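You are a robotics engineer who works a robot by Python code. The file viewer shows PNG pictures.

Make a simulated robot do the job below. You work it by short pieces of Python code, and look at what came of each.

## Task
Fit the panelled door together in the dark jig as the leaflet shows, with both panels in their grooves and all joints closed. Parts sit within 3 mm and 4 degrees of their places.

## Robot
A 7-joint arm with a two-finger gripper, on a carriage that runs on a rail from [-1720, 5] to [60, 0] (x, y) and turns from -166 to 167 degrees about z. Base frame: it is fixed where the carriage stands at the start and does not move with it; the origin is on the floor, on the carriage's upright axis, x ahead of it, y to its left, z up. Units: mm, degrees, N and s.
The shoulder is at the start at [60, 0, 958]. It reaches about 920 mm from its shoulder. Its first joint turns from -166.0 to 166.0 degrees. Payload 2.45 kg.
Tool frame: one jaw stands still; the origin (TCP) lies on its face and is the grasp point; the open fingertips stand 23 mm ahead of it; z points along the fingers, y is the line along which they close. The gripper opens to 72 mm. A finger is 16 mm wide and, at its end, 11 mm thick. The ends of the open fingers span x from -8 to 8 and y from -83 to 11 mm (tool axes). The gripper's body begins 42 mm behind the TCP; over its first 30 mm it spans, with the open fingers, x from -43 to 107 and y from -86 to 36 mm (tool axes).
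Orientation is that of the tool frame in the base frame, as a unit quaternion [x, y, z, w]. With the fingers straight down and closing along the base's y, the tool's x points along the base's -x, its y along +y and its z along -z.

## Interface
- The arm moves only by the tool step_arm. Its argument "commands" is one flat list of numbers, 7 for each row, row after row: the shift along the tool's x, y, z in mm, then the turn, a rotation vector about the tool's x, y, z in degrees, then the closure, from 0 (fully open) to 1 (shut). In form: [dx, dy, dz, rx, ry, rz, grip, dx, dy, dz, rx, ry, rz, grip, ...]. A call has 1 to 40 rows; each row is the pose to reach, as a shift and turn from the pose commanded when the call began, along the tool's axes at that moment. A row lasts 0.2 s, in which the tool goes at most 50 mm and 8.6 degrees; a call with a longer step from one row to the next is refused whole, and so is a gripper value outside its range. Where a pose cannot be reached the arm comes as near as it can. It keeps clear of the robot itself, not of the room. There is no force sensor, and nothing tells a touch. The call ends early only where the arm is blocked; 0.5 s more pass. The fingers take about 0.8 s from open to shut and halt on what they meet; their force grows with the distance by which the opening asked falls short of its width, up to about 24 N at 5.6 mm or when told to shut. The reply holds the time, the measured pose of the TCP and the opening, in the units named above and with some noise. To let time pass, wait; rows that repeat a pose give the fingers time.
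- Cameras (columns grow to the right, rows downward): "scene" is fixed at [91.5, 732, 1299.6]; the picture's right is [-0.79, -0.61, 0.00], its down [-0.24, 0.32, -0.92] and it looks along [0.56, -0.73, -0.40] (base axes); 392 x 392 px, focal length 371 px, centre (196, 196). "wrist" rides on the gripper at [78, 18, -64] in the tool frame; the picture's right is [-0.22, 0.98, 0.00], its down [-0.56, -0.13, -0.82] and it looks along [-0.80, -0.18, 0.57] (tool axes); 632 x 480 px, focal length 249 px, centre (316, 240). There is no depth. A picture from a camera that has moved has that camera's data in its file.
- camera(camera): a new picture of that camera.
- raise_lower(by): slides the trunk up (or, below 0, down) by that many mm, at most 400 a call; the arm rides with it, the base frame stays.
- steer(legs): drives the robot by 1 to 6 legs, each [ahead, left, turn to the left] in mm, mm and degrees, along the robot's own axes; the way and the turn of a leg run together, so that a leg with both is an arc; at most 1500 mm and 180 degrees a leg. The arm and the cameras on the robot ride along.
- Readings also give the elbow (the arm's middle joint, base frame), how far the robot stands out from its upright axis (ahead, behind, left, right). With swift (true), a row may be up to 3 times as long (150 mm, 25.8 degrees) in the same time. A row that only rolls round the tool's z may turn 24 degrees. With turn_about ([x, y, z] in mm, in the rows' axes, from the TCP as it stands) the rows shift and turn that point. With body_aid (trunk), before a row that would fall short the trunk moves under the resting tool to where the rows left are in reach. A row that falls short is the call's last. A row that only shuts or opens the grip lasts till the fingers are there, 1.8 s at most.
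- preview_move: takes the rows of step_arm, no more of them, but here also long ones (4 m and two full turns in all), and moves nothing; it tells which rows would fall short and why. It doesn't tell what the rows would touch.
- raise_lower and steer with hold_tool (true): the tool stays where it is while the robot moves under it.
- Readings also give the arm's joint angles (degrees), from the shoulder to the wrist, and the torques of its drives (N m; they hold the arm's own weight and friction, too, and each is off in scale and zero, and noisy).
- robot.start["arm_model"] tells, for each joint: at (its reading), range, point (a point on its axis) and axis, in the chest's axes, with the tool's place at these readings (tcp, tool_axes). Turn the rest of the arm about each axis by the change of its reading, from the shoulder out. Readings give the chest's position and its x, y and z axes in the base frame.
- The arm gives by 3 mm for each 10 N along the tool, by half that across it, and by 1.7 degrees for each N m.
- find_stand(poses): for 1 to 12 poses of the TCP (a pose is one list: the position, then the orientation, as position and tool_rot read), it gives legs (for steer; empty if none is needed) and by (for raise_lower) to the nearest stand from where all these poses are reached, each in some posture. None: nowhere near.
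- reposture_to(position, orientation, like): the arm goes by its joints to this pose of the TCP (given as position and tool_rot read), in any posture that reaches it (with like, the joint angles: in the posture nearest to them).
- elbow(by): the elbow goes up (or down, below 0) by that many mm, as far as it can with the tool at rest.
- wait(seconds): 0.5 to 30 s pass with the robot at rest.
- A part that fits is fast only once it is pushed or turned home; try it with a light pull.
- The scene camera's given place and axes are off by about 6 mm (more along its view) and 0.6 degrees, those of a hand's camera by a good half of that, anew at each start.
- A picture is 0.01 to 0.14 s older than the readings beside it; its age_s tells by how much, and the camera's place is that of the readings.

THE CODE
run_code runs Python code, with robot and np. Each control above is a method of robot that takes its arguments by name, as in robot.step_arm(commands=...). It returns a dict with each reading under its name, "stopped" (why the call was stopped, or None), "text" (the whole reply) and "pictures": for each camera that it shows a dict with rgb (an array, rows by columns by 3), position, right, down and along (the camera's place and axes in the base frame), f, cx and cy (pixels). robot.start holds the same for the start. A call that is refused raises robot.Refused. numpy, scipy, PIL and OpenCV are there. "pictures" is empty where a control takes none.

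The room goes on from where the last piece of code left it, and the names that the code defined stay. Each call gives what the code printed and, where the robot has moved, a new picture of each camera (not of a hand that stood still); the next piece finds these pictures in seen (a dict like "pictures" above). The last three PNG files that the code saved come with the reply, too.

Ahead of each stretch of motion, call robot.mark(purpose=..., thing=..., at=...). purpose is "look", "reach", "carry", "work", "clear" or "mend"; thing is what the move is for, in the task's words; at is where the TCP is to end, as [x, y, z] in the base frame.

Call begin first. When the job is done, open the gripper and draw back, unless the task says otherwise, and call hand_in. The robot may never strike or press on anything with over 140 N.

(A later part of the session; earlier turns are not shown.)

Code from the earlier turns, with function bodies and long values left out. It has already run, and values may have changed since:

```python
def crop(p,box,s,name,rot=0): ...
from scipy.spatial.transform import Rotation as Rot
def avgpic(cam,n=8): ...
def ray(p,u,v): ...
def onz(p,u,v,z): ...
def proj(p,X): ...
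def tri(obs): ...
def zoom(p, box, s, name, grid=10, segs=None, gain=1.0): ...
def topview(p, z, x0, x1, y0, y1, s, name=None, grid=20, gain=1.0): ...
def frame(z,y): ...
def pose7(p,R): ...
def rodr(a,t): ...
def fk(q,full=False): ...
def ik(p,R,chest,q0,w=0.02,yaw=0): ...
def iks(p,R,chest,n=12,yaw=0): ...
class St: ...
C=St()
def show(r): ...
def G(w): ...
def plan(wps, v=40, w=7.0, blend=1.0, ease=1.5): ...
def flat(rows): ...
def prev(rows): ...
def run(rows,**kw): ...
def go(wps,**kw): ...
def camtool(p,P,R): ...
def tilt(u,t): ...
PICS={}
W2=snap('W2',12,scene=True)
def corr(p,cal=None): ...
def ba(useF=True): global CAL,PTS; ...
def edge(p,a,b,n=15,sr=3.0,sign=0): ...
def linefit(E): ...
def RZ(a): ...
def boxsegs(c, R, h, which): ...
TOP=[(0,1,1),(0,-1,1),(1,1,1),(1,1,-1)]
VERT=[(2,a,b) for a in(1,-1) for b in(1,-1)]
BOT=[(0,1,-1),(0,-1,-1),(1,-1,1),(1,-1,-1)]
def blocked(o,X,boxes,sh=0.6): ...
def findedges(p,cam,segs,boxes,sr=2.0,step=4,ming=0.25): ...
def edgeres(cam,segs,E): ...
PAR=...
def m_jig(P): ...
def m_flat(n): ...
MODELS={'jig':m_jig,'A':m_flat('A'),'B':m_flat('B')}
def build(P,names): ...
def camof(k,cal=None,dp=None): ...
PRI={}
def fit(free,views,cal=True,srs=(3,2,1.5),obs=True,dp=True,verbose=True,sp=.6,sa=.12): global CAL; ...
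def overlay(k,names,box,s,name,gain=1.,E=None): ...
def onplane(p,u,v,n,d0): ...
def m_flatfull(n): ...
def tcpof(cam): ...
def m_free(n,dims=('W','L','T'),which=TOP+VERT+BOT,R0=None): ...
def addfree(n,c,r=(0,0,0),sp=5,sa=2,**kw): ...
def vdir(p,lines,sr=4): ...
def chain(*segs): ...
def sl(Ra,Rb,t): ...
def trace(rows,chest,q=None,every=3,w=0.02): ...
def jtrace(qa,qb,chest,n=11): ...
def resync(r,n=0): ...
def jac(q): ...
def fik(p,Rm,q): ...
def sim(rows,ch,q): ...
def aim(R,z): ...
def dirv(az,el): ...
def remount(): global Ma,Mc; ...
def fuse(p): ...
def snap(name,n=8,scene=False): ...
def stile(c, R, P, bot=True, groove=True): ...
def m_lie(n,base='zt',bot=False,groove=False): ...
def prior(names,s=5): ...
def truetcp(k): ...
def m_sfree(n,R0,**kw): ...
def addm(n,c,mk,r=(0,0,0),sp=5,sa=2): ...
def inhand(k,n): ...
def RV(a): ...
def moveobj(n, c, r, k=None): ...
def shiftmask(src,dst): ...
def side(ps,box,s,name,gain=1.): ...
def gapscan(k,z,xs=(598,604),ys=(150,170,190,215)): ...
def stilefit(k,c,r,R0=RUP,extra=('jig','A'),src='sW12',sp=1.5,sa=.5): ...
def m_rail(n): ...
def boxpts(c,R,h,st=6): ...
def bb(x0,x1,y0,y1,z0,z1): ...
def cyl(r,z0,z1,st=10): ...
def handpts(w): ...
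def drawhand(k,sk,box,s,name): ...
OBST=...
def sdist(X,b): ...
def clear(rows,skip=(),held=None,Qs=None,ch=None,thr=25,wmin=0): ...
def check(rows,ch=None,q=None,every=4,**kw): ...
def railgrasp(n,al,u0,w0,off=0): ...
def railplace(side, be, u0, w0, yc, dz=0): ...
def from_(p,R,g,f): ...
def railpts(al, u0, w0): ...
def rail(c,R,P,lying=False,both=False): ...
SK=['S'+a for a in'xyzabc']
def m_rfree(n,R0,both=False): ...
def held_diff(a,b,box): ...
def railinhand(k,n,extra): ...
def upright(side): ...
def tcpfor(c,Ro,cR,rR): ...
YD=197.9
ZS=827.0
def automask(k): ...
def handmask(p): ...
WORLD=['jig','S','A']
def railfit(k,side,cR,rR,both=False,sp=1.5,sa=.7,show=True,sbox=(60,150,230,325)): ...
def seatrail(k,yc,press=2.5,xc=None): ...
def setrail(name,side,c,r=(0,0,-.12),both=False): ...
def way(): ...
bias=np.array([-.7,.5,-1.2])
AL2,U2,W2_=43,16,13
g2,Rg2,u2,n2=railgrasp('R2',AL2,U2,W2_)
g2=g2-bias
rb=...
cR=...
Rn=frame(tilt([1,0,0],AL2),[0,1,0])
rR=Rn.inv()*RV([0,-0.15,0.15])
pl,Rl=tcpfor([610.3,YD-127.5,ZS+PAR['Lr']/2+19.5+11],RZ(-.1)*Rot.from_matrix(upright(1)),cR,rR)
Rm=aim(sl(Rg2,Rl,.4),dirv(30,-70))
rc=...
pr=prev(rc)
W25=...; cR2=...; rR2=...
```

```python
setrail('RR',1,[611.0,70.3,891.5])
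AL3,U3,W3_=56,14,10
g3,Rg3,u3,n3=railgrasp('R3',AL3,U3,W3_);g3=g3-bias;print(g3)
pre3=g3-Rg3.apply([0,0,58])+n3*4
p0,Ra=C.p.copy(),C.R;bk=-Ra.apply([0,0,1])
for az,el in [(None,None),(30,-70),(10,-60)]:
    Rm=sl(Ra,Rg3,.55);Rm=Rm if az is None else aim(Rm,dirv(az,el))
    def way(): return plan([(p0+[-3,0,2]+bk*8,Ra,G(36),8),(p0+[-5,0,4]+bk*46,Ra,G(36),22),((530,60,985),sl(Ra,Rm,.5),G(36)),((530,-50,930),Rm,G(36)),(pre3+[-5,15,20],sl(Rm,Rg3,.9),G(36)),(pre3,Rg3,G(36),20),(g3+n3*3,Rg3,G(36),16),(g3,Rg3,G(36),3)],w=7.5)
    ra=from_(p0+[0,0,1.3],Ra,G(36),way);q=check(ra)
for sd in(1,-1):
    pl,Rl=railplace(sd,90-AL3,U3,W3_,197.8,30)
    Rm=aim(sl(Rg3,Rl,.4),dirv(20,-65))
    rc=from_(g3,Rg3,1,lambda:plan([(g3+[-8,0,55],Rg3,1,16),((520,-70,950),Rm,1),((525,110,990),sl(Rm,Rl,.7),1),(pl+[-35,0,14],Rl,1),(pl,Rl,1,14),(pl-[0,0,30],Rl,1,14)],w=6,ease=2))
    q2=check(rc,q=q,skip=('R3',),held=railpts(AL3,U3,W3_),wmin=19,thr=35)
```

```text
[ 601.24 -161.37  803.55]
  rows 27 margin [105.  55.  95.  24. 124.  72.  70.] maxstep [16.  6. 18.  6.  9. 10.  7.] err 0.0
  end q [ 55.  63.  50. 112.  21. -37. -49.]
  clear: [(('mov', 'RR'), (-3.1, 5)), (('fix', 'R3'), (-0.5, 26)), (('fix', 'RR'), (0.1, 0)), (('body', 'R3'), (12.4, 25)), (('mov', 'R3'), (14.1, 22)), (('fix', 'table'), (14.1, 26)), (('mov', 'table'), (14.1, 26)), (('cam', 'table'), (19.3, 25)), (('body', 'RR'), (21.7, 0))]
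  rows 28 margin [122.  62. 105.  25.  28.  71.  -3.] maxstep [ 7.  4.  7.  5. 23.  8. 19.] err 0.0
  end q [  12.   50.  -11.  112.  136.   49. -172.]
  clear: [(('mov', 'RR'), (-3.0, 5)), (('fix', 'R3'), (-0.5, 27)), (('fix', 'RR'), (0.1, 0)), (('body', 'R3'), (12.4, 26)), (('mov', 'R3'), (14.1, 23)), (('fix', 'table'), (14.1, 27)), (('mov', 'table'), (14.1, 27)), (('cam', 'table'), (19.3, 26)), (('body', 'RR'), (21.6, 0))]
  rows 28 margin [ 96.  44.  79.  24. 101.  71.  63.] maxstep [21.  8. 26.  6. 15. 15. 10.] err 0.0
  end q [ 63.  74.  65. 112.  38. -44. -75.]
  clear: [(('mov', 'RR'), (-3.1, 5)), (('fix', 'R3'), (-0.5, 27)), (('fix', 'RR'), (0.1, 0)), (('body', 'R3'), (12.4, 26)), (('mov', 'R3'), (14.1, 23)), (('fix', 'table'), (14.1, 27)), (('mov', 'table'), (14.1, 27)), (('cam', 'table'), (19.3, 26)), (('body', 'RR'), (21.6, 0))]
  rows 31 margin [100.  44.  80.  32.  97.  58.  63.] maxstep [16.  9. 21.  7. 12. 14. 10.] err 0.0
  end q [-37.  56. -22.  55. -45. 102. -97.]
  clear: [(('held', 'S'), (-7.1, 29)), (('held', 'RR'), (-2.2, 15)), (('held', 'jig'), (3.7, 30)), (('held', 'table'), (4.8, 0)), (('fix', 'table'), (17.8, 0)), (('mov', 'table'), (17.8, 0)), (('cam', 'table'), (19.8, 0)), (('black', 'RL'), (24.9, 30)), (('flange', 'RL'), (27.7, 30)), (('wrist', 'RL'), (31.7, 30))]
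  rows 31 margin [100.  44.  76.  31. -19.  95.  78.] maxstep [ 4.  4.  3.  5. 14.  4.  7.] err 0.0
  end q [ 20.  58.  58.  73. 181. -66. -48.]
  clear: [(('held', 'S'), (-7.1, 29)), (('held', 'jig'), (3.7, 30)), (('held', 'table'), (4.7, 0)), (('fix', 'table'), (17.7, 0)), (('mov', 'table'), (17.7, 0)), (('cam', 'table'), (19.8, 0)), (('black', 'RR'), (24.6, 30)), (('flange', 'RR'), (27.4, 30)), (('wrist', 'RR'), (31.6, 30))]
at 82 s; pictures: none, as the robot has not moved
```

```python
ch=np.array(C.last['chest position']);qn=np.array(C.last['joint angles'])
def score(rows,q):
    Qs,marg,e=sim(rows,ch,q);d=np.abs(np.diff(Qs,axis=0));return Qs[-1],marg.min(),d.sum(),d.max()
def way(az,el,f=.55):
    Rm=aim(sl(Ra,Rg3,f),dirv(az,el))
    return plan([(p0+[-3,0,2]+bk*8,Ra,G(36),8),(p0+[-5,0,4]+bk*58,Ra,G(36),24),((525,112,995),sl(Ra,Rm,.35),G(36)),((515,-30,935),Rm,G(36)),(pre3+[-5,15,20],sl(Rm,Rg3,.9),G(36)),(pre3,Rg3,G(36),20)],w=7.5)
def app(): return plan([(g3+n3*3,Rg3,G(36),16),(g3,Rg3,G(36),3)],ease=1.3)
pl,Rl=railplace(1,90-AL3,U3,W3_,197.8,31)
def carry(az,el):
    Rm=aim(sl(Rg3,Rl,.4),dirv(az,el))
    return plan([(g3+[-1,0,14],Rg3,1,9),(g3+[-12,0,60],Rg3,1,20),((505,-70,960),Rm,1),((510,130,1000),sl(Rm,Rl,.75),1),(pl+[-60,-5,16],Rl,1),(pl+[-15,0,6],Rl,1,25),(pl,Rl,1,10)],w=6,ease=2)
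for az,el in [(-20,-60),(0,-70),(20,-75),(40,-75),(60,-70),(30,-60),(50,-55),(0,-88),(90,-75)]:
    ra=from_(p0+[0,0,1.3],Ra,G(36),lambda:way(az,el))+from_(pre3,Rg3,G(36),app)
    q,m,tr,mx=score(ra,qn);print(az,el,len(ra),q.round(0),round(m),round(tr),round(mx))
    if m>8:
        for a2,e2 in[(-20,-55),(10,-60),(30,-70),(50,-60)]:
            rc=from_(g3,Rg3,1,lambda:carry(a2,e2));q2,m,tr,mx=score(rc,q);print('     ',a2,e2,len(rc),q2.round(0),round(m),round(tr),round(mx))
```

```text
-20 -60 29 [ 49.  58.  40. 112.  11. -36. -33.] 24 659 16
      -20 -55 30 [ -42.   58.  -39.   52.  -34.  106. -108.] 26 658 15
      10 -60 30 [-26.  53.   4.  52. -70. 113. -95.] 28 567 8
      30 -70 30 [-23.  54.  12.  52. -77. 116. -93.] 31 547 8
      50 -60 32 [-20.  54.  19.  52. -84. 119. -93.] 31 581 8
0 -70 29 [ 62.  73.  63. 112.  36. -43. -72.] 25 790 28
      -20 -55 30 [ -13.   57.   38.   52.  169. -128. -182.] -10 666 16
      10 -60 30 [ -37.   55.  -25.   52.  -45.  107. -102.] 28 748 20
      30 -70 30 [-33.  54. -14.  52. -54. 109. -99.] 31 707 17
      50 -60 32 [-28.  53.  -1.  52. -66. 112. -96.] 31 672 12
20 -75 29 [  11.   50.  -12.  112.  135.   49. -172.] -3 685 30
40 -75 30 [   8.   50.  -16.  112.  134.   51. -169.] 0 633 22
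60 -70 30 [   5.   51.  -20.  112.  132.   53. -166.] 3 587 17
30 -60 30 [  13.   49.   -9.  112.  137.   48. -174.] -5 676 20
50 -55 31 [   8.   50.  -16.  112.  134.   51. -169.] 0 600 14
0 -88 30 [   9.   50.  -15.  112.  134.   51. -169.] 0 659 26
90 -75 31 [   3.   52.  -23.  112.  131.   55. -163.] 5 561 17
at 82 s; pictures: none, as the robot has not moved
```

```python
for az,el in[(90,-75),(100,-65),(130,-75)]:
    ra=from_(p0+[0,0,1.3],Ra,G(36),lambda:way(az,el))+from_(pre3,Rg3,G(36),app)
    print(az,el);q=check(ra)
    for a2,e2 in[(30,-70),(50,-60),(70,-70)]:
        rc=from_(g3,Rg3,1,lambda:carry(a2,e2));q2,m,tr,mx=score(rc,q);print('     ',a2,e2,len(rc),q2.round(0),round(m),round(tr),round(mx))
rc=from_(g3,Rg3,1,lambda:carry(50,-60));check(rc,q=q,skip=('R3',),held=railpts(AL3,U3,W3_),wmin=19,thr=35)
ra=from_(p0+[0,0,1.3],Ra,G(36),lambda:way(100,-65))+from_(pre3,Rg3,G(36),app)
pr=prev((ra+rc)[1::2])
```

```text
90 -75
  rows 31 margin [121.  62. 105.  25.  33.  68.   5.] maxstep [ 5.  4.  3.  5. 17.  7. 14.] err 0.0
  end q [   3.   52.  -23.  112.  131.   55. -163.]
  clear: [(('fix', 'R3'), (-0.5, 30)), (('fix', 'RR'), (0.1, 0)), (('mov', 'RR'), (8.8, 5)), (('body', 'R3'), (12.4, 29)), (('mov', 'R3'), (14.0, 26)), (('fix', 'table'), (14.1, 30)), (('mov', 'table'), (14.1, 30)), (('cam', 'table'), (19.3, 29)), (('body', 'RR'), (21.6, 0))]
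      30 -70 30 [ -41.   57.  -35.   52.  -37.  106. -106.] 9 588 15
      50 -60 32 [ -40.   56.  -31.   52.  -40.  106. -105.] 9 562 12
      70 -70 32 [ -39.   56.  -29.   52.  -42.  106. -104.] 9 558 14
100 -65
  rows 32 margin [122.  62. 105.  25.  35.  67.   8.] maxstep [ 5.  4.  2.  5. 15.  8. 10.] err 0.0
  end q [  -1.   53.  -28.  112.  129.   57. -160.]
  clear: [(('fix', 'R3'), (-0.5, 31)), (('fix', 'RR'), (0.1, 0)), (('mov', 'RR'), (9.1, 5)), (('body', 'R3'), (12.4, 30)), (('mov', 'R3'), (14.0, 27)), (('fix', 'table'), (14.1, 31)), (('mov', 'table'), (14.1, 31)), (('cam', 'table'), (19.3, 30)), (('body', 'RR'), (21.6, 0))]
      30 -70 30 [ -42.   58.  -40.   52.  -34.  106. -108.] 12 560 13
      50 -60 32 [ -41.   57.  -37.   52.  -36.  106. -107.] 12 538 11
      70 -70 32 [ -40.   57.  -34.   52.  -38.  106. -106.] 12 533 13
130 -75
  rows 31 margin [121.  62. 105.  25.  34.  67.   7.] maxstep [ 5.  4.  4.  5. 18.  8. 14.] err 0.0
  end q [   0.   53.  -27.  112.  130.   57. -161.]
  clear: [(('fix', 'R3'), (-0.5, 30)), (('fix', 'RR'), (0.1, 0)), (('mov', 'RR'), (10.3, 5)), (('body', 'R3'), (12.4, 29)), (('mov', 'R3'), (14.0, 26)), (('fix', 'table'), (14.1, 30)), (('mov', 'table'), (14.1, 30)), (('cam', 'table'), (19.3, 29)), (('body', 'RR'), (21.7, 0))]
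      30 -70 30 [ -42.   57.  -38.   52.  -35.  106. -107.] 11 569 14
      50 -60 32 [ -41.   57.  -35.   52.  -37.  106. -106.] 11 546 11
      70 -70 32 [ -40.   56.  -32.   52.  -40.  106. -105.] 11 541 13
  rows 32 margin [117.  61. 111.  31.  34.  58.  11.] maxstep [ 5.  4.  2.  7. 11.  6.  6.] err 0.0
  end q [ -41.   57.  -35.   52.  -37.  106. -106.]
  clear: [(('held', 'table'), (3.0, 0)), (('held', 'S'), (11.4, 31)), (('held', 'RR'), (14.0, 15)), (('fix', 'table'), (16.0, 0)), (('mov', 'table'), (16.0, 0)), (('cam', 'table'), (19.4, 0)), (('arm', 'table'), (33.8, 0)), (('held', 'jig'), (34.7, 31))]
32 every row is in reach
at 82 s; pictures: scene, wrist
```

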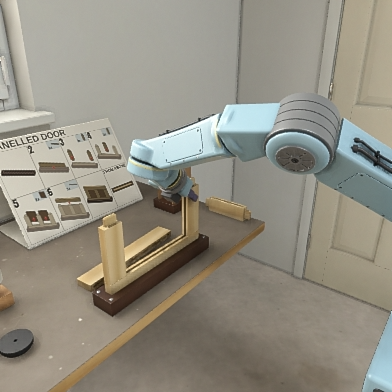

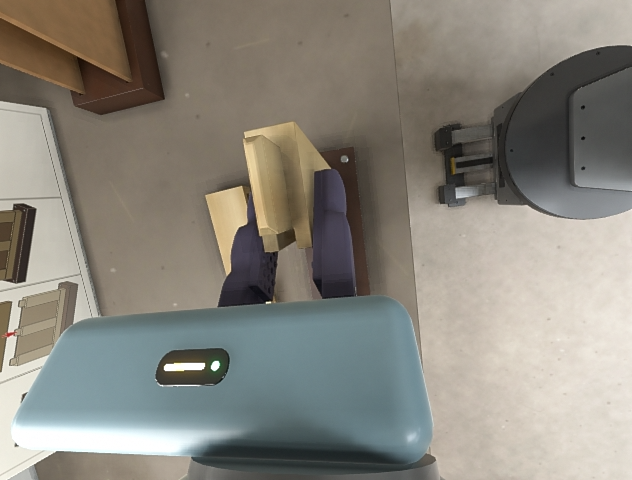

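```python
robot.mark(purpose='clear',thing='second end rail',at=(p0+[-5,0,4]+bk*68).tolist())
r=run([(p0+[0,0,1.3],Ra,1),(p0+[0,0,1.3],Ra,G(36))])
Rm=aim(sl(Ra,Rg3,.55),dirv(100,-65))
ra=plan([(p0+[-3,0,2]+bk*8,Ra,G(36),8),(p0+[-5,0,6]+bk*68,Ra,G(36),24),((520,122,1002),sl(Ra,Rm,.35),G(36)),((512,-30,935),Rm,G(36)),(pre3+[-5,15,20],sl(Rm,Rg3,.9),G(36)),(pre3,Rg3,G(36),20),(g3+n3*3.5,Rg3,G(36),15),(g3,Rg3,G(36),3)],w=7.5)
check(ra);pr=prev(ra)
if 'every row' in pr['text']:
    robot.mark(purpose='reach',thing='centre rail',at=g3.tolist())
    r=run(ra)
    if not r['stopped'] and np.linalg.norm(np.array(r['position'])-C.p)<4:
        r=run([(C.p,C.R,1.)])
        W27=snap('W27',8,scene=True)
        cR,rR=railinhand('W27','R3',['A']);print(cR,np.degrees((frame(tilt([1,0,0],AL3),[0,1,0])*rR).as_rotvec()))
```

```text
t 82.7 pos [603.5, 85.4, 939.6] err [ 1.23  0.86 -1.25] rerr [-0.05  0.18  0.15] w 35.9 stopped None
 q [-39.9, 55.8, -41.2, 70.1, -38.2, 86.5, -100.0] tau [0.32, -39.12, -3.87, -7.65, -0.87, -0.17, 0.04] chest [-53.9, 0.1, 960.7] elbow [291.2, 205.3, 1164.4]
  rows 31 margin [121.  62. 105.  25.  35.  65.   9.] maxstep [ 5.  4.  2.  5. 15.  8. 10.] err 0.0
  end q [  -1.   53.  -29.  112.  129.   58. -159.]
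  clear: [(('fix', 'R3'), (-0.5, 30)), (('fix', 'RR'), (0.1, 0)), (('body', 'R3'), (12.4, 29)), (('mov', 'R3'), (13.9, 26)), (('mov', 'RR'), (14.0, 2)), (('fix', 'table'), (14.1, 30)), (('mov', 'table'), (14.1, 30)), (('cam', 'table'), (19.3, 29)), (('body', 'RR'), (21.7, 0))]
31 every row is in reach
t 89.1 pos [600.1, -162.1, 803.0] err [-1.14 -0.73 -0.55] rerr [-0.01 -0.05  0.14] w 35.9 stopped None
 q [-2.4, 53.6, -30.8, 112.3, 128.2, 58.8, -158.5] tau [-0.22, -34.54, -3.05, -4.87, 0.56, 0.5, -0.14] chest [-53.8, 0.1, 961.0] elbow [353.0, -2.3, 1170.3]
t 89.9 pos [600.0, -162.2, 803.0] err [-1.24 -0.83 -0.55] rerr [-0.11 -0.05  0.09] w 18.0 stopped None
 q [-2.5, 53.6, -30.8, 112.3, 128.3, 58.9, -158.6] tau [-0.46, -34.04, -2.9, -5.22, 0.58, 0.58, -0.15] chest [-53.8, 0.1, 961.0] elbow [353.0, -2.3, 1170.3]
W27 tcp-cmd [-0.58 -0.58 -0.15] [-0.11 -0.03  0.06]
R3gx=651.02(0.39) R3gy=-170.23(0.36) R3ga=0.15(0.09)
W27 77 med|e| 0.13 [-0.29  0.61 -0.7   0.06 -0.02  0.06]
[-19.63  -9.09  47.8 ] [ 0.05  0.05 -0.08]
at 90 s; pictures: scene, wrist, a.png
```

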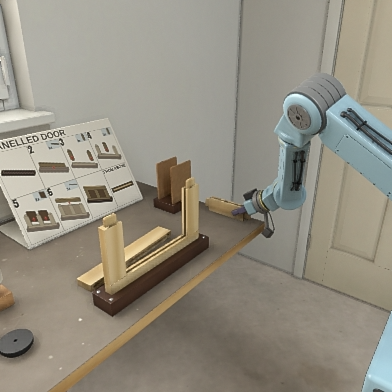

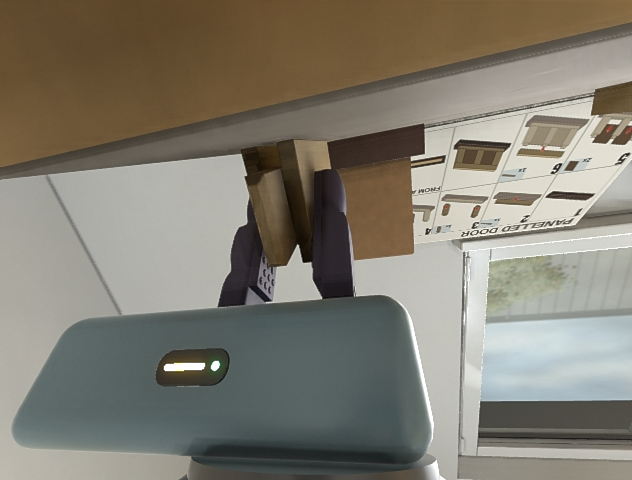

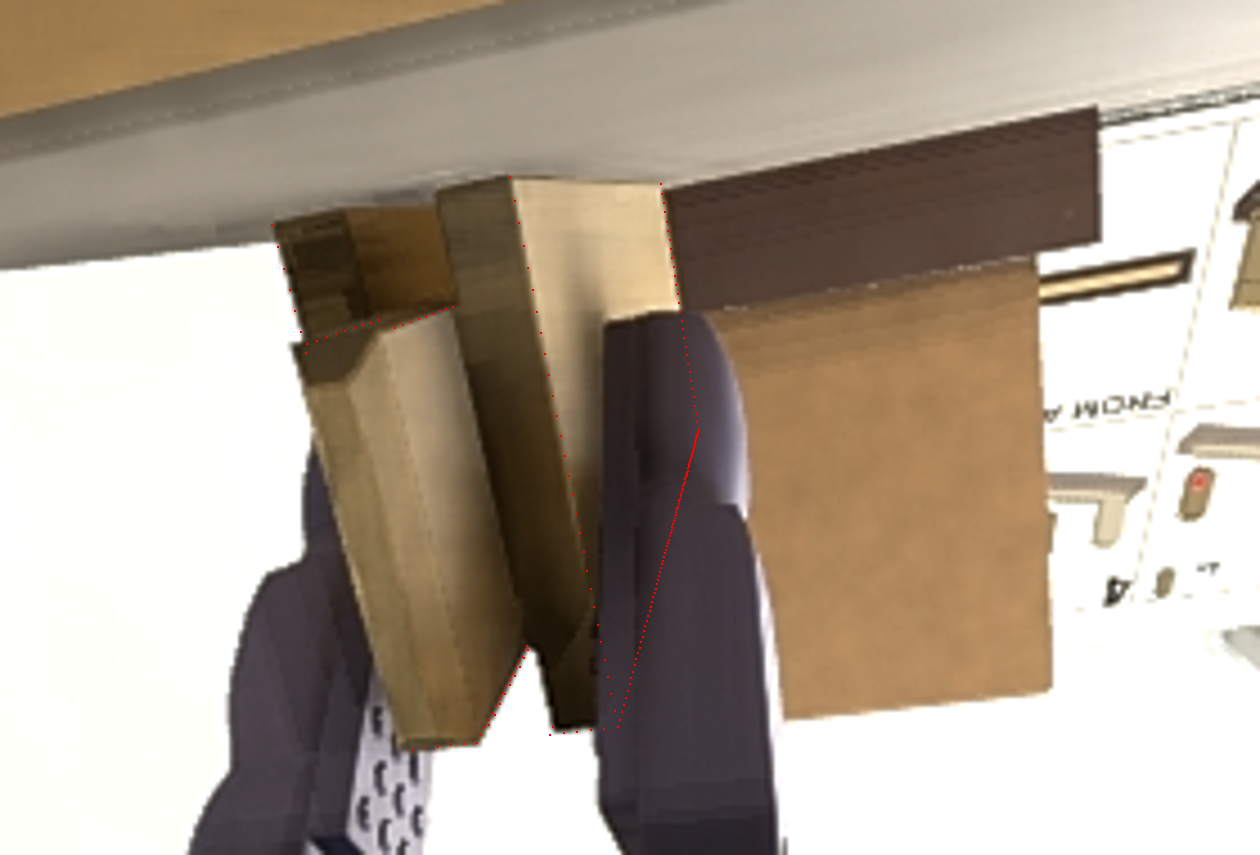

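```python
del OBST['R3']
pl,Rl=tcpfor([610.8,197.8,ZS+PAR['Lr']/2+19.5+11],RZ(-.1)*Rot.from_matrix(upright(1)),cR,rR)
Rm=aim(sl(Rg3,Rl,.45),dirv(50,-62))
rc=plan([(g3+[-1,0,14],Rg3,1,9),(g3+[-12,0,60],Rg3,1,20),((495,-70,970),Rm,1),((497,135,1005),sl(Rm,Rl,.8),1),(pl+[-60,-5,16],Rl,1),(pl+[-15,0,6],Rl,1,25),(pl,Rl,1,10)],w=6,ease=2)
check(rc,held=railpts(AL3,U3,W3_),wmin=19,thr=40);pr=prev(rc)
if 'every row' in pr['text']:
    robot.mark(purpose='carry',thing='centre rail',at=(pl-[0,0,30]).tolist())
    r=run(rc);W28=snap('W28',10,scene=True);cR2,rR2=railfit('W28',1,cR,rR,both=True,sbox=(95,150,215,300))
```

```text
rows 31 margin [114.  60. 105.  31.  36.  58.  13.] maxstep [ 5.  5.  2.  8. 11.  7.  6.] err 0.0
  end q [ -42.   58.  -39.   52.  -34.  106. -108.]
  clear: [(('held', 'table'), (3.2, 0)), (('held', 'S'), (10.9, 30)), (('fix', 'table'), (16.2, 0)), (('mov', 'table'), (16.2, 0)), (('cam', 'table'), (19.5, 0)), (('held', 'RR'), (28.6, 15)), (('arm', 'table'), (34.0, 0)), (('held', 'jig'), (34.1, 30))]
31 every row is in reach
t 96.5 pos [600.5, 207.9, 972.3] err [-1.29 -0.32 -0.53] rerr [ 0.08 -0.1  -0.02] w 18.0 stopped None
 q [-41.8, 57.3, -38.1, 52.1, -34.7, 106.1, -107.4] tau [0.21, -40.69, -3.26, -8.69, -0.92, -0.12, 0.04] chest [-53.9, 0.1, 961.3] elbow [289.2, 221.1, 1152.7]
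W28 tcp-cmd [-0.87 -0.12  0.64] [ 0.09 -0.16  0.01]
H28x=609.32(0.14) H28y=197.91(0.22) H28z=923.00(0.31) H28a=0.50(0.13) H28b=0.71(0.09) H28c=0.08(0.17)
W28 561 med|e| 0.18 [ 0.41 -0.07 -0.15  0.    0.   -0.01]
sW28 322 med|e| 0.14 None
true-cmd [-0.45 -0.19  0.49] in hand [-19.66  -7.91  47.43] change [-0.03  1.17 -0.37] [-0.62 -0.41 -0.64]
tip [608.27 198.64 838.8 ] lower shoulder [608.51 198.48 858.3 ] upper [610.12 197.35 987.7 ]
at 96 s; pictures: scene, wrist, a.png, b.png
```

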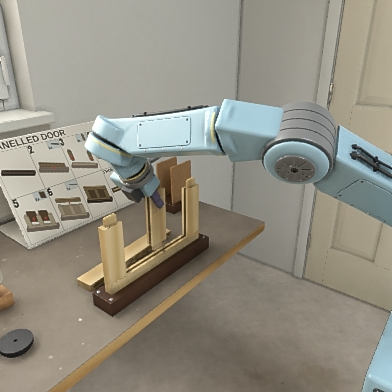

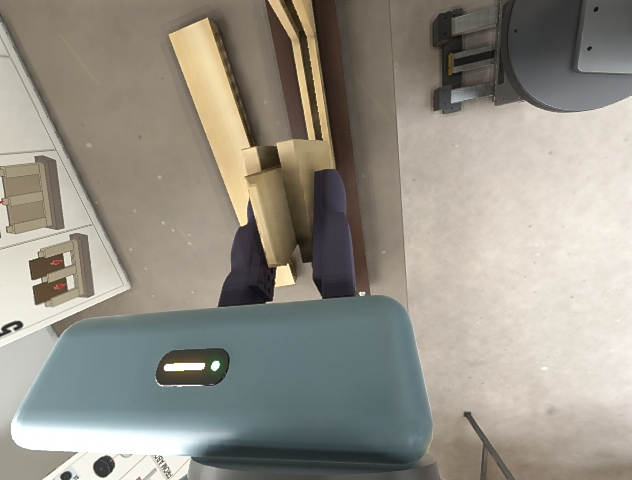

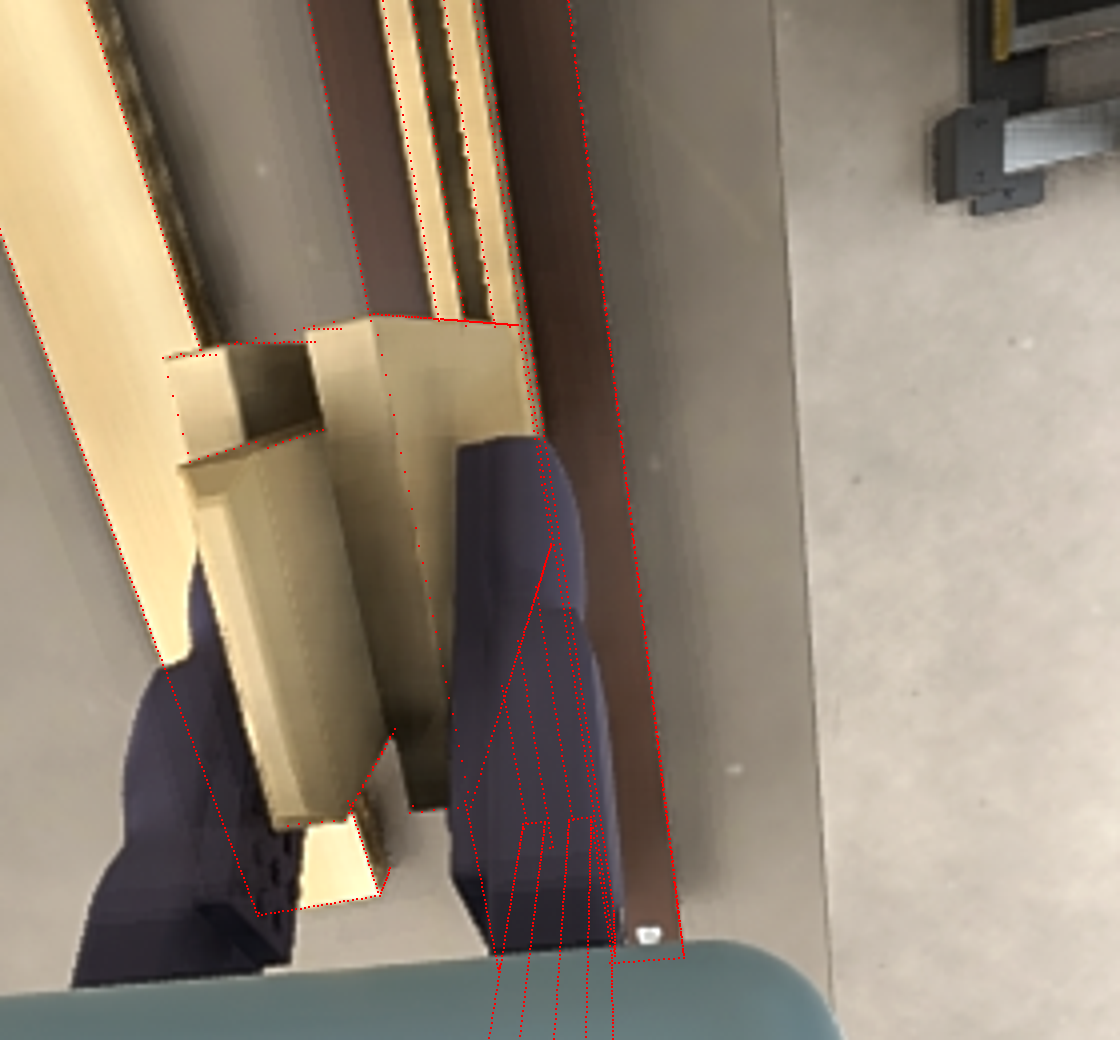

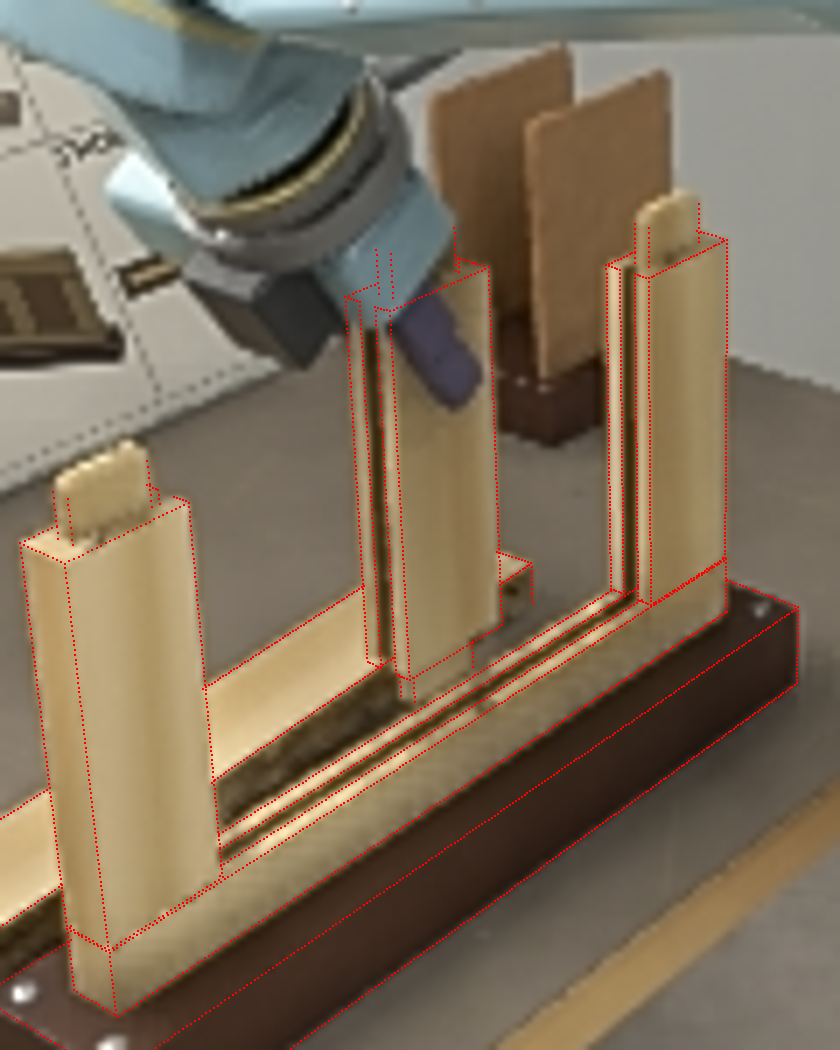

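```python
side([W27,W28],(235,125,345,275),6,'c.png',1.3)
PAR['Sx']=610.9;prior(SK,.6);PRI['Sb']=(0,.5);PRI['Sa']=(0,.05);PRI['Sc']=(-.1,.1)
fit(SK,{'W28':['jig','S','A','RR'],'sW28':['jig','S','A','RR','RL']},cal=False,obs=False,srs=(1.5,1.2),sp=.6,sa=.08)
P,R=truetcp('W28');n='H28';R0_=upright(1)
ks=addm(n,P+R.apply(cR),m_rfree(n,R0_,True),r=np.degrees((R*rR*Rot.from_matrix(R0_).inv()).as_rotvec()),sp=.5,sa=.25)
V={'W28':WORLD+[n],'sW28':WORLD+[n]};fit(ks,V,cal=False,obs=False,srs=(1.3,1.2),sp=.6,sa=.08)
c=np.array([PAR[n+a] for a in'xyz']);Ro=RV([PAR[n+a] for a in'abc'])*Rot.from_matrix(R0_);print('tip',c+Ro.apply([PAR['Lr']/2+19.5,0,0]))
overlay('W28',V['W28'],(235,60,365,275),5.5,'a.png',gain=1.2)
```

```text
Sx=610.91(0.22) Sy=198.34(0.34) Sz=804.58(0.32) Sa=0.00(0.05) Sb=-0.01(0.46) Sc=-0.13(0.08)
W28 500 med|e| 0.13 [ 0.52 -0.14 -0.27  0.    0.   -0.01]
sW28 316 med|e| 0.11 None
H28x=610.24(0.14) H28y=197.38(0.20) H28z=922.90(0.26) H28a=0.35(0.12) H28b=-0.03(0.09) H28c=0.12(0.15)
W28 560 med|e| 0.14 [ 0.51 -0.4  -0.25  0.04  0.    0.01]
sW28 358 med|e| 0.13 None
tip [610.29 197.9  838.69]
at 96 s; pictures: c.png, a.png
```

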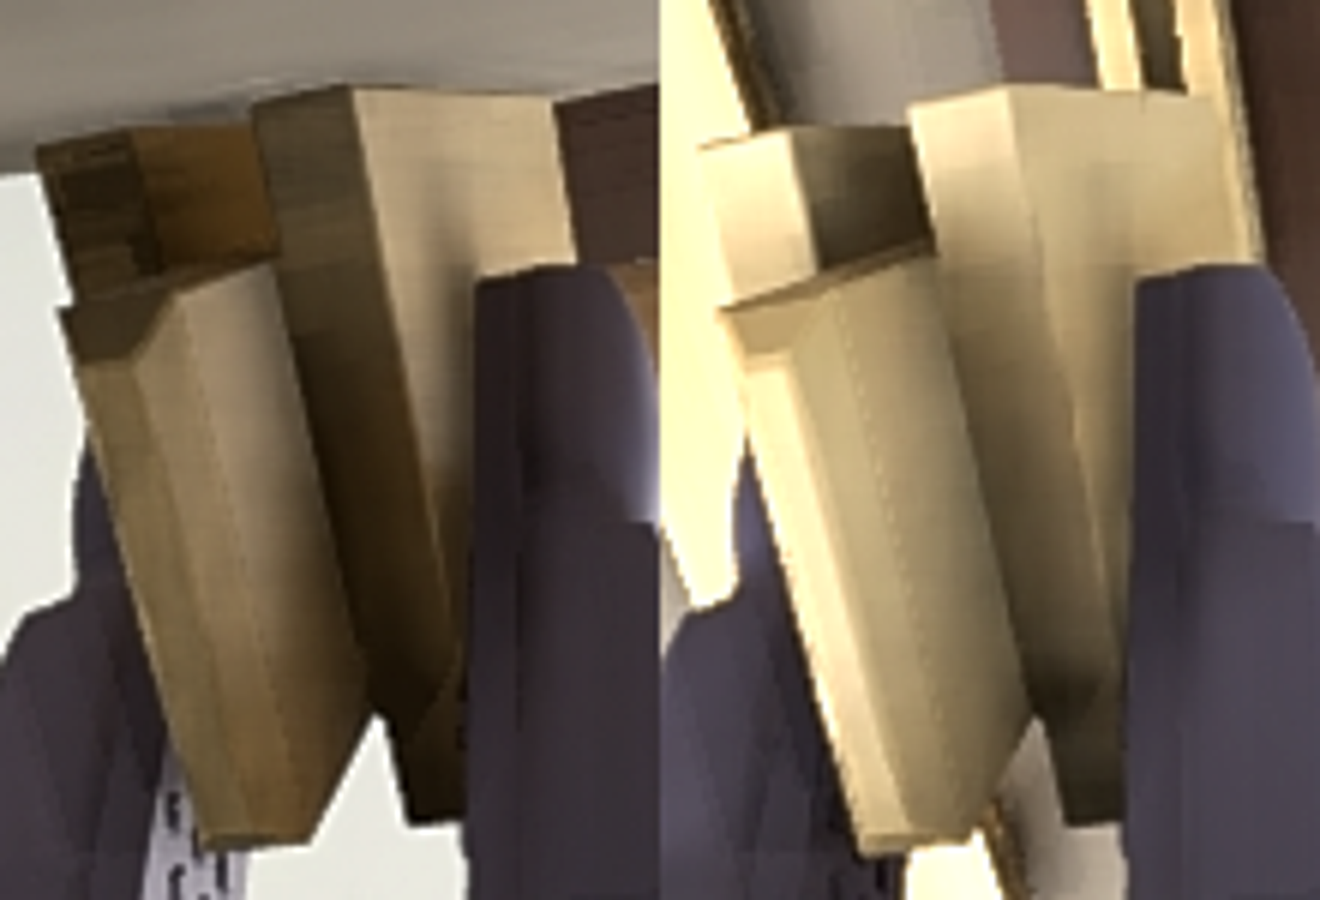

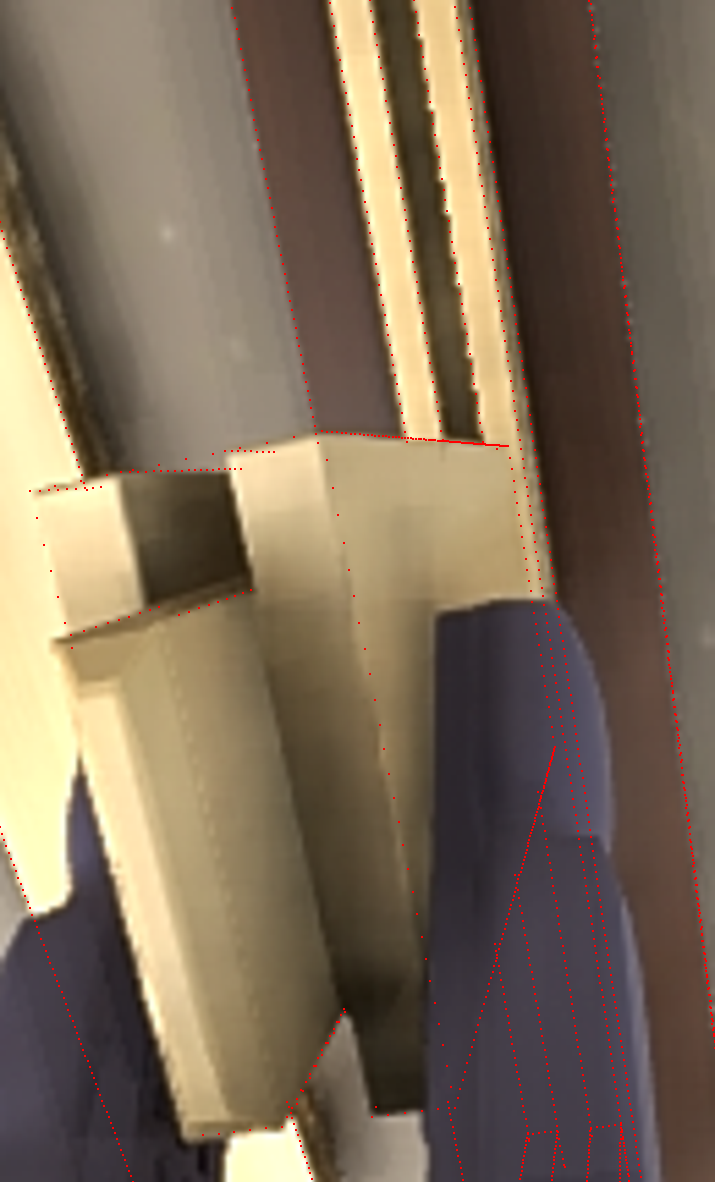

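```python
robot.mark(purpose='work',thing='centre rail',at=[602,208,941])
r=seatrail('W28',197.8,xc=610.6)
W29=snap('W29',8,scene=True);cR3,rR3=railfit('W29',1,cR,rR,both=True,sp=.7,sa=.3,sbox=(95,150,215,300))
```

```text
t 98.5 pos [600.9, 209.7, 950.9] err [-1.32  0.72  0.32] rerr [ 0.1  -0.    0.09] w 18.0 stopped None
 q [-41.8, 58.8, -37.4, 53.1, -33.6, 103.6, -105.1] tau [-0.09, -42.79, -3.28, -8.59, -1.0, -0.27, 0.08] chest [-53.8, 0.1, 961.2] elbow [294.0, 224.3, 1142.7]
t 99.7 pos [602.2, 209.7, 941.2] err [-0.02  0.72  2.12] rerr [-0.   -0.05  0.19] w 18.0 stopped None
 q [-41.8, 59.3, -37.1, 53.6, -33.1, 102.2, -104.0] tau [-0.13, -37.24, -2.39, -7.5, -0.11, -0.28, 0.12] chest [-54.2, -0.0, 961.4] elbow [294.5, 224.8, 1140.7]
W29 tcp-cmd [0.52 0.21 3.11] [ 0.01 -0.07  0.24]
H29x=611.47(0.13) H29y=198.56(0.22) H29z=891.78(0.33) H29a=-0.07(0.11) H29b=-0.01(0.10) H29c=0.23(0.16)
W29 574 med|e| 0.29 [-0.09  0.09 -0.33  0.04 -0.1  -0.07]
sW29 305 med|e| 0.14 None
true-cmd [0.43 0.3  2.78] in hand [-19.34  -8.79  47.43] change [ 0.29  0.3  -0.37] [ 0.11 -0.23 -0.4 ]
tip [611.48 198.45 807.58] lower shoulder [611.48 198.47 827.08] upper [611.46 198.64 956.49]
at 100 s; pictures: scene, wrist, a.png, b.png
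```

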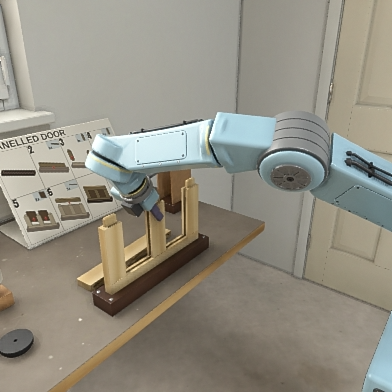

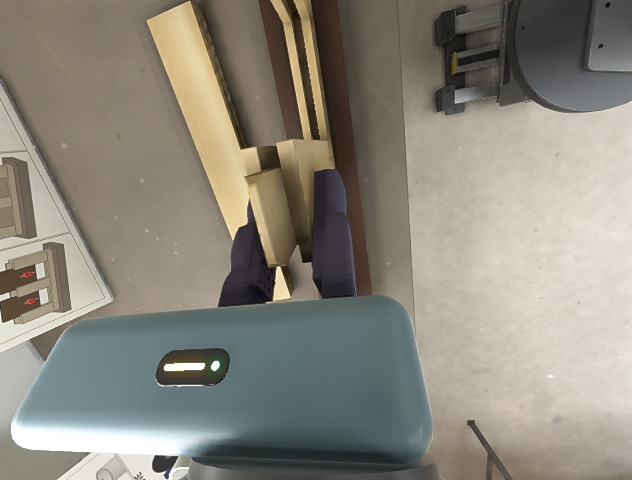

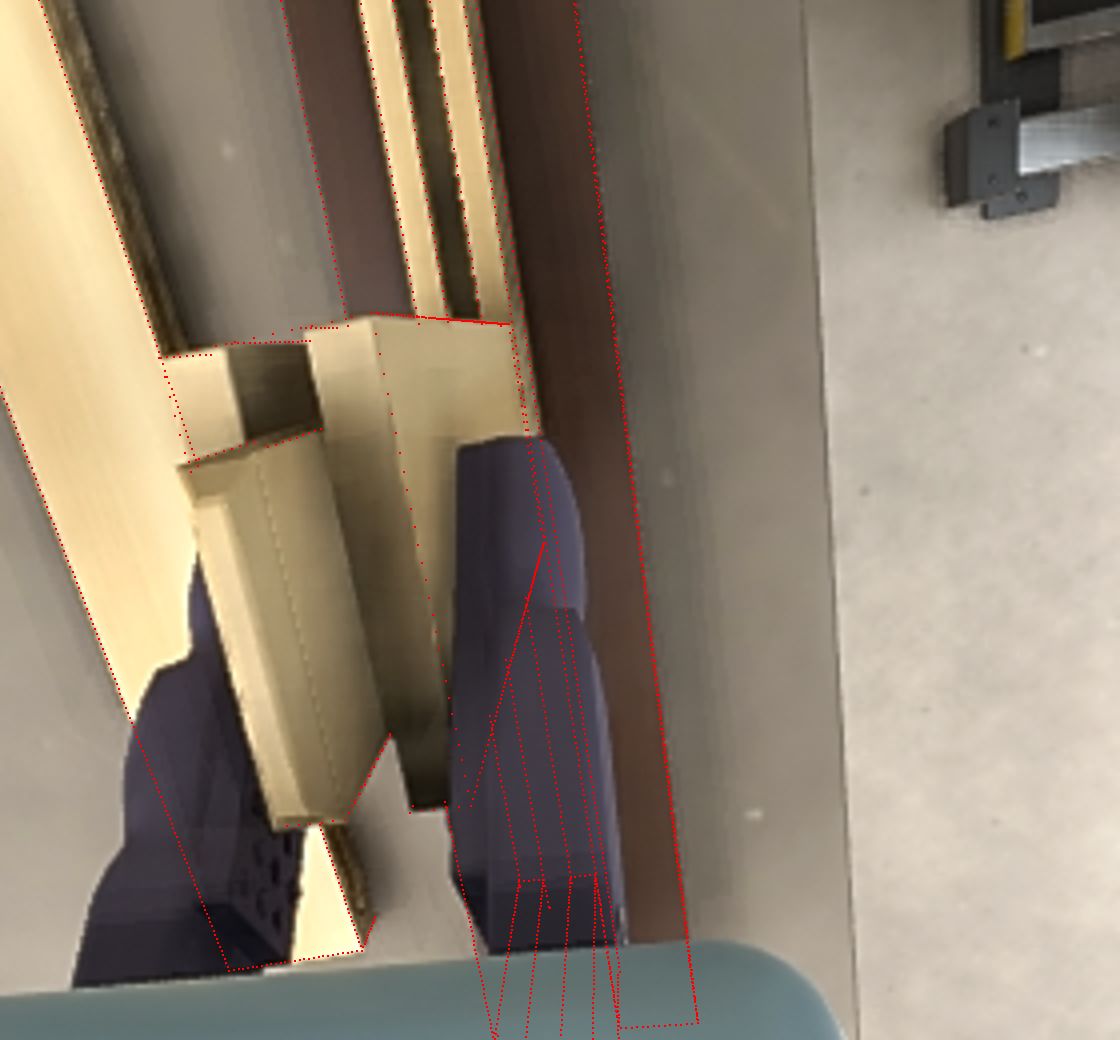

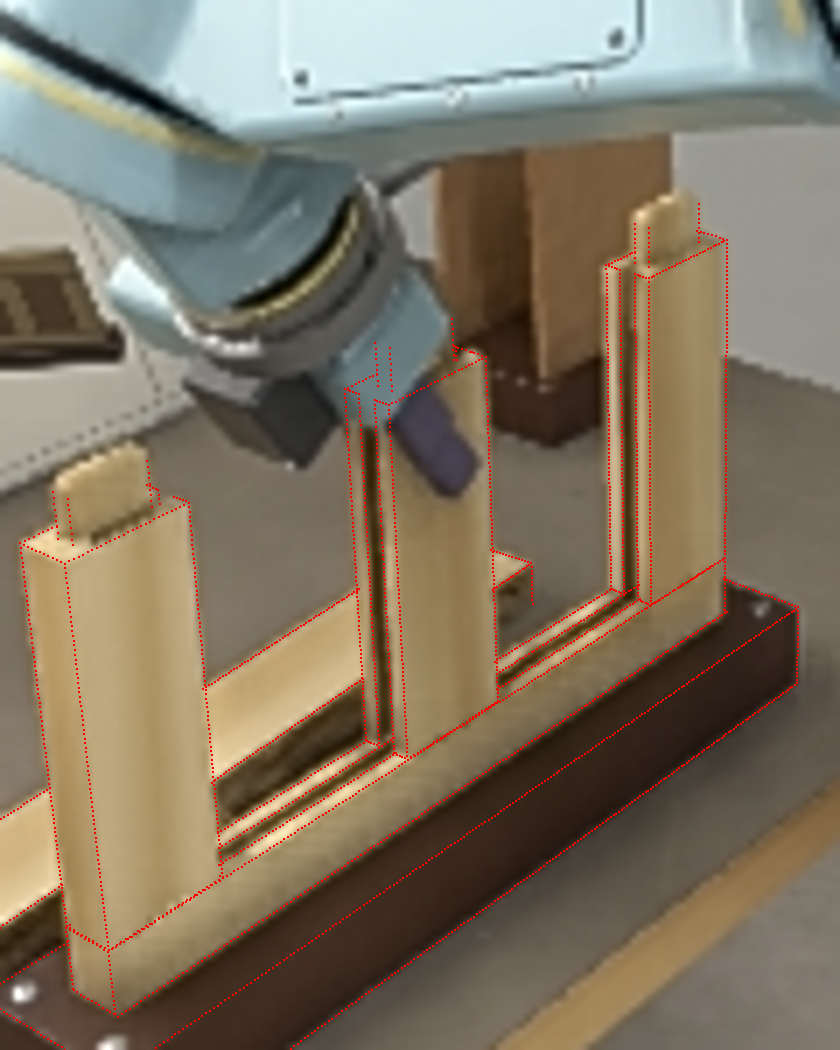

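```python
setrail('RM',1,[611.2,198.2,891.6],both=True)
PAR.update(Tp=5.5,Wp=96.,Hp=144.,kx=835.,ky=-127.,ka=0.,kw=100.,kl=124.,kh=27.,pc=4.)
def panel(c,R,P):
    h=np.array([P['Tp'],P['Wp'],P['Hp']])/2;k=P['pc']
    return boxsegs(c,R,h-[0,k,0],[(1,1,1),(1,1,-1),(1,-1,1),(1,-1,-1)])+boxsegs(c,R,h-[0,0,k],VERT),[(c,R,h)]
def m_panel(n): return lambda P: panel(np.array([P[n+'x'],P[n+'y'],P[n+'z']]),RV([P[n+'a'],P[n+'b'],P[n+'c']]).as_matrix(),P)
def m_rack(P):
    c=np.array([P['kx'],P['ky'],P['zt']+P['kh']/2]);R=RZ(P['ka']).as_matrix();h=np.array([P['kw'],P['kl'],P['kh']])/2
    return boxsegs(c,R,h,TOP+VERT+BOT),[(c,R,h)]
MODELS['rack']=m_rack
print([(n,PTS[n]) for n in('rk1','rk2','p1a','p1b','p2a','p2b')])
for k in('W25','W26'): PICS[k]['w']=18
zoom(W25,(0,0,200,140),6.5,'a.png',gain=1.5);zoom(W2,(40,40,140,140),11,'b.png',gain=1.8)
print(onz(camof('W2'),76,130,797),onz(camof('W25'),103,109,797))
```

```text
[('rk1', array([785.47, -67.52, 770.48])), ('rk2', array([785.41, -67.46, 798.16])), ('p1a', array([806.74, -79.69, 920.47])), ('p1b', array([ 804.66, -173.74,  921.56])), ('p2a', array([866.07, -79.55, 919.97])), ('p2b', array([ 865.47, -174.68,  921.44]))]
[876.32 -67.86 797.  ] [874.37 -80.77 797.  ]
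at 100 s; pictures: a.png, b.png
```

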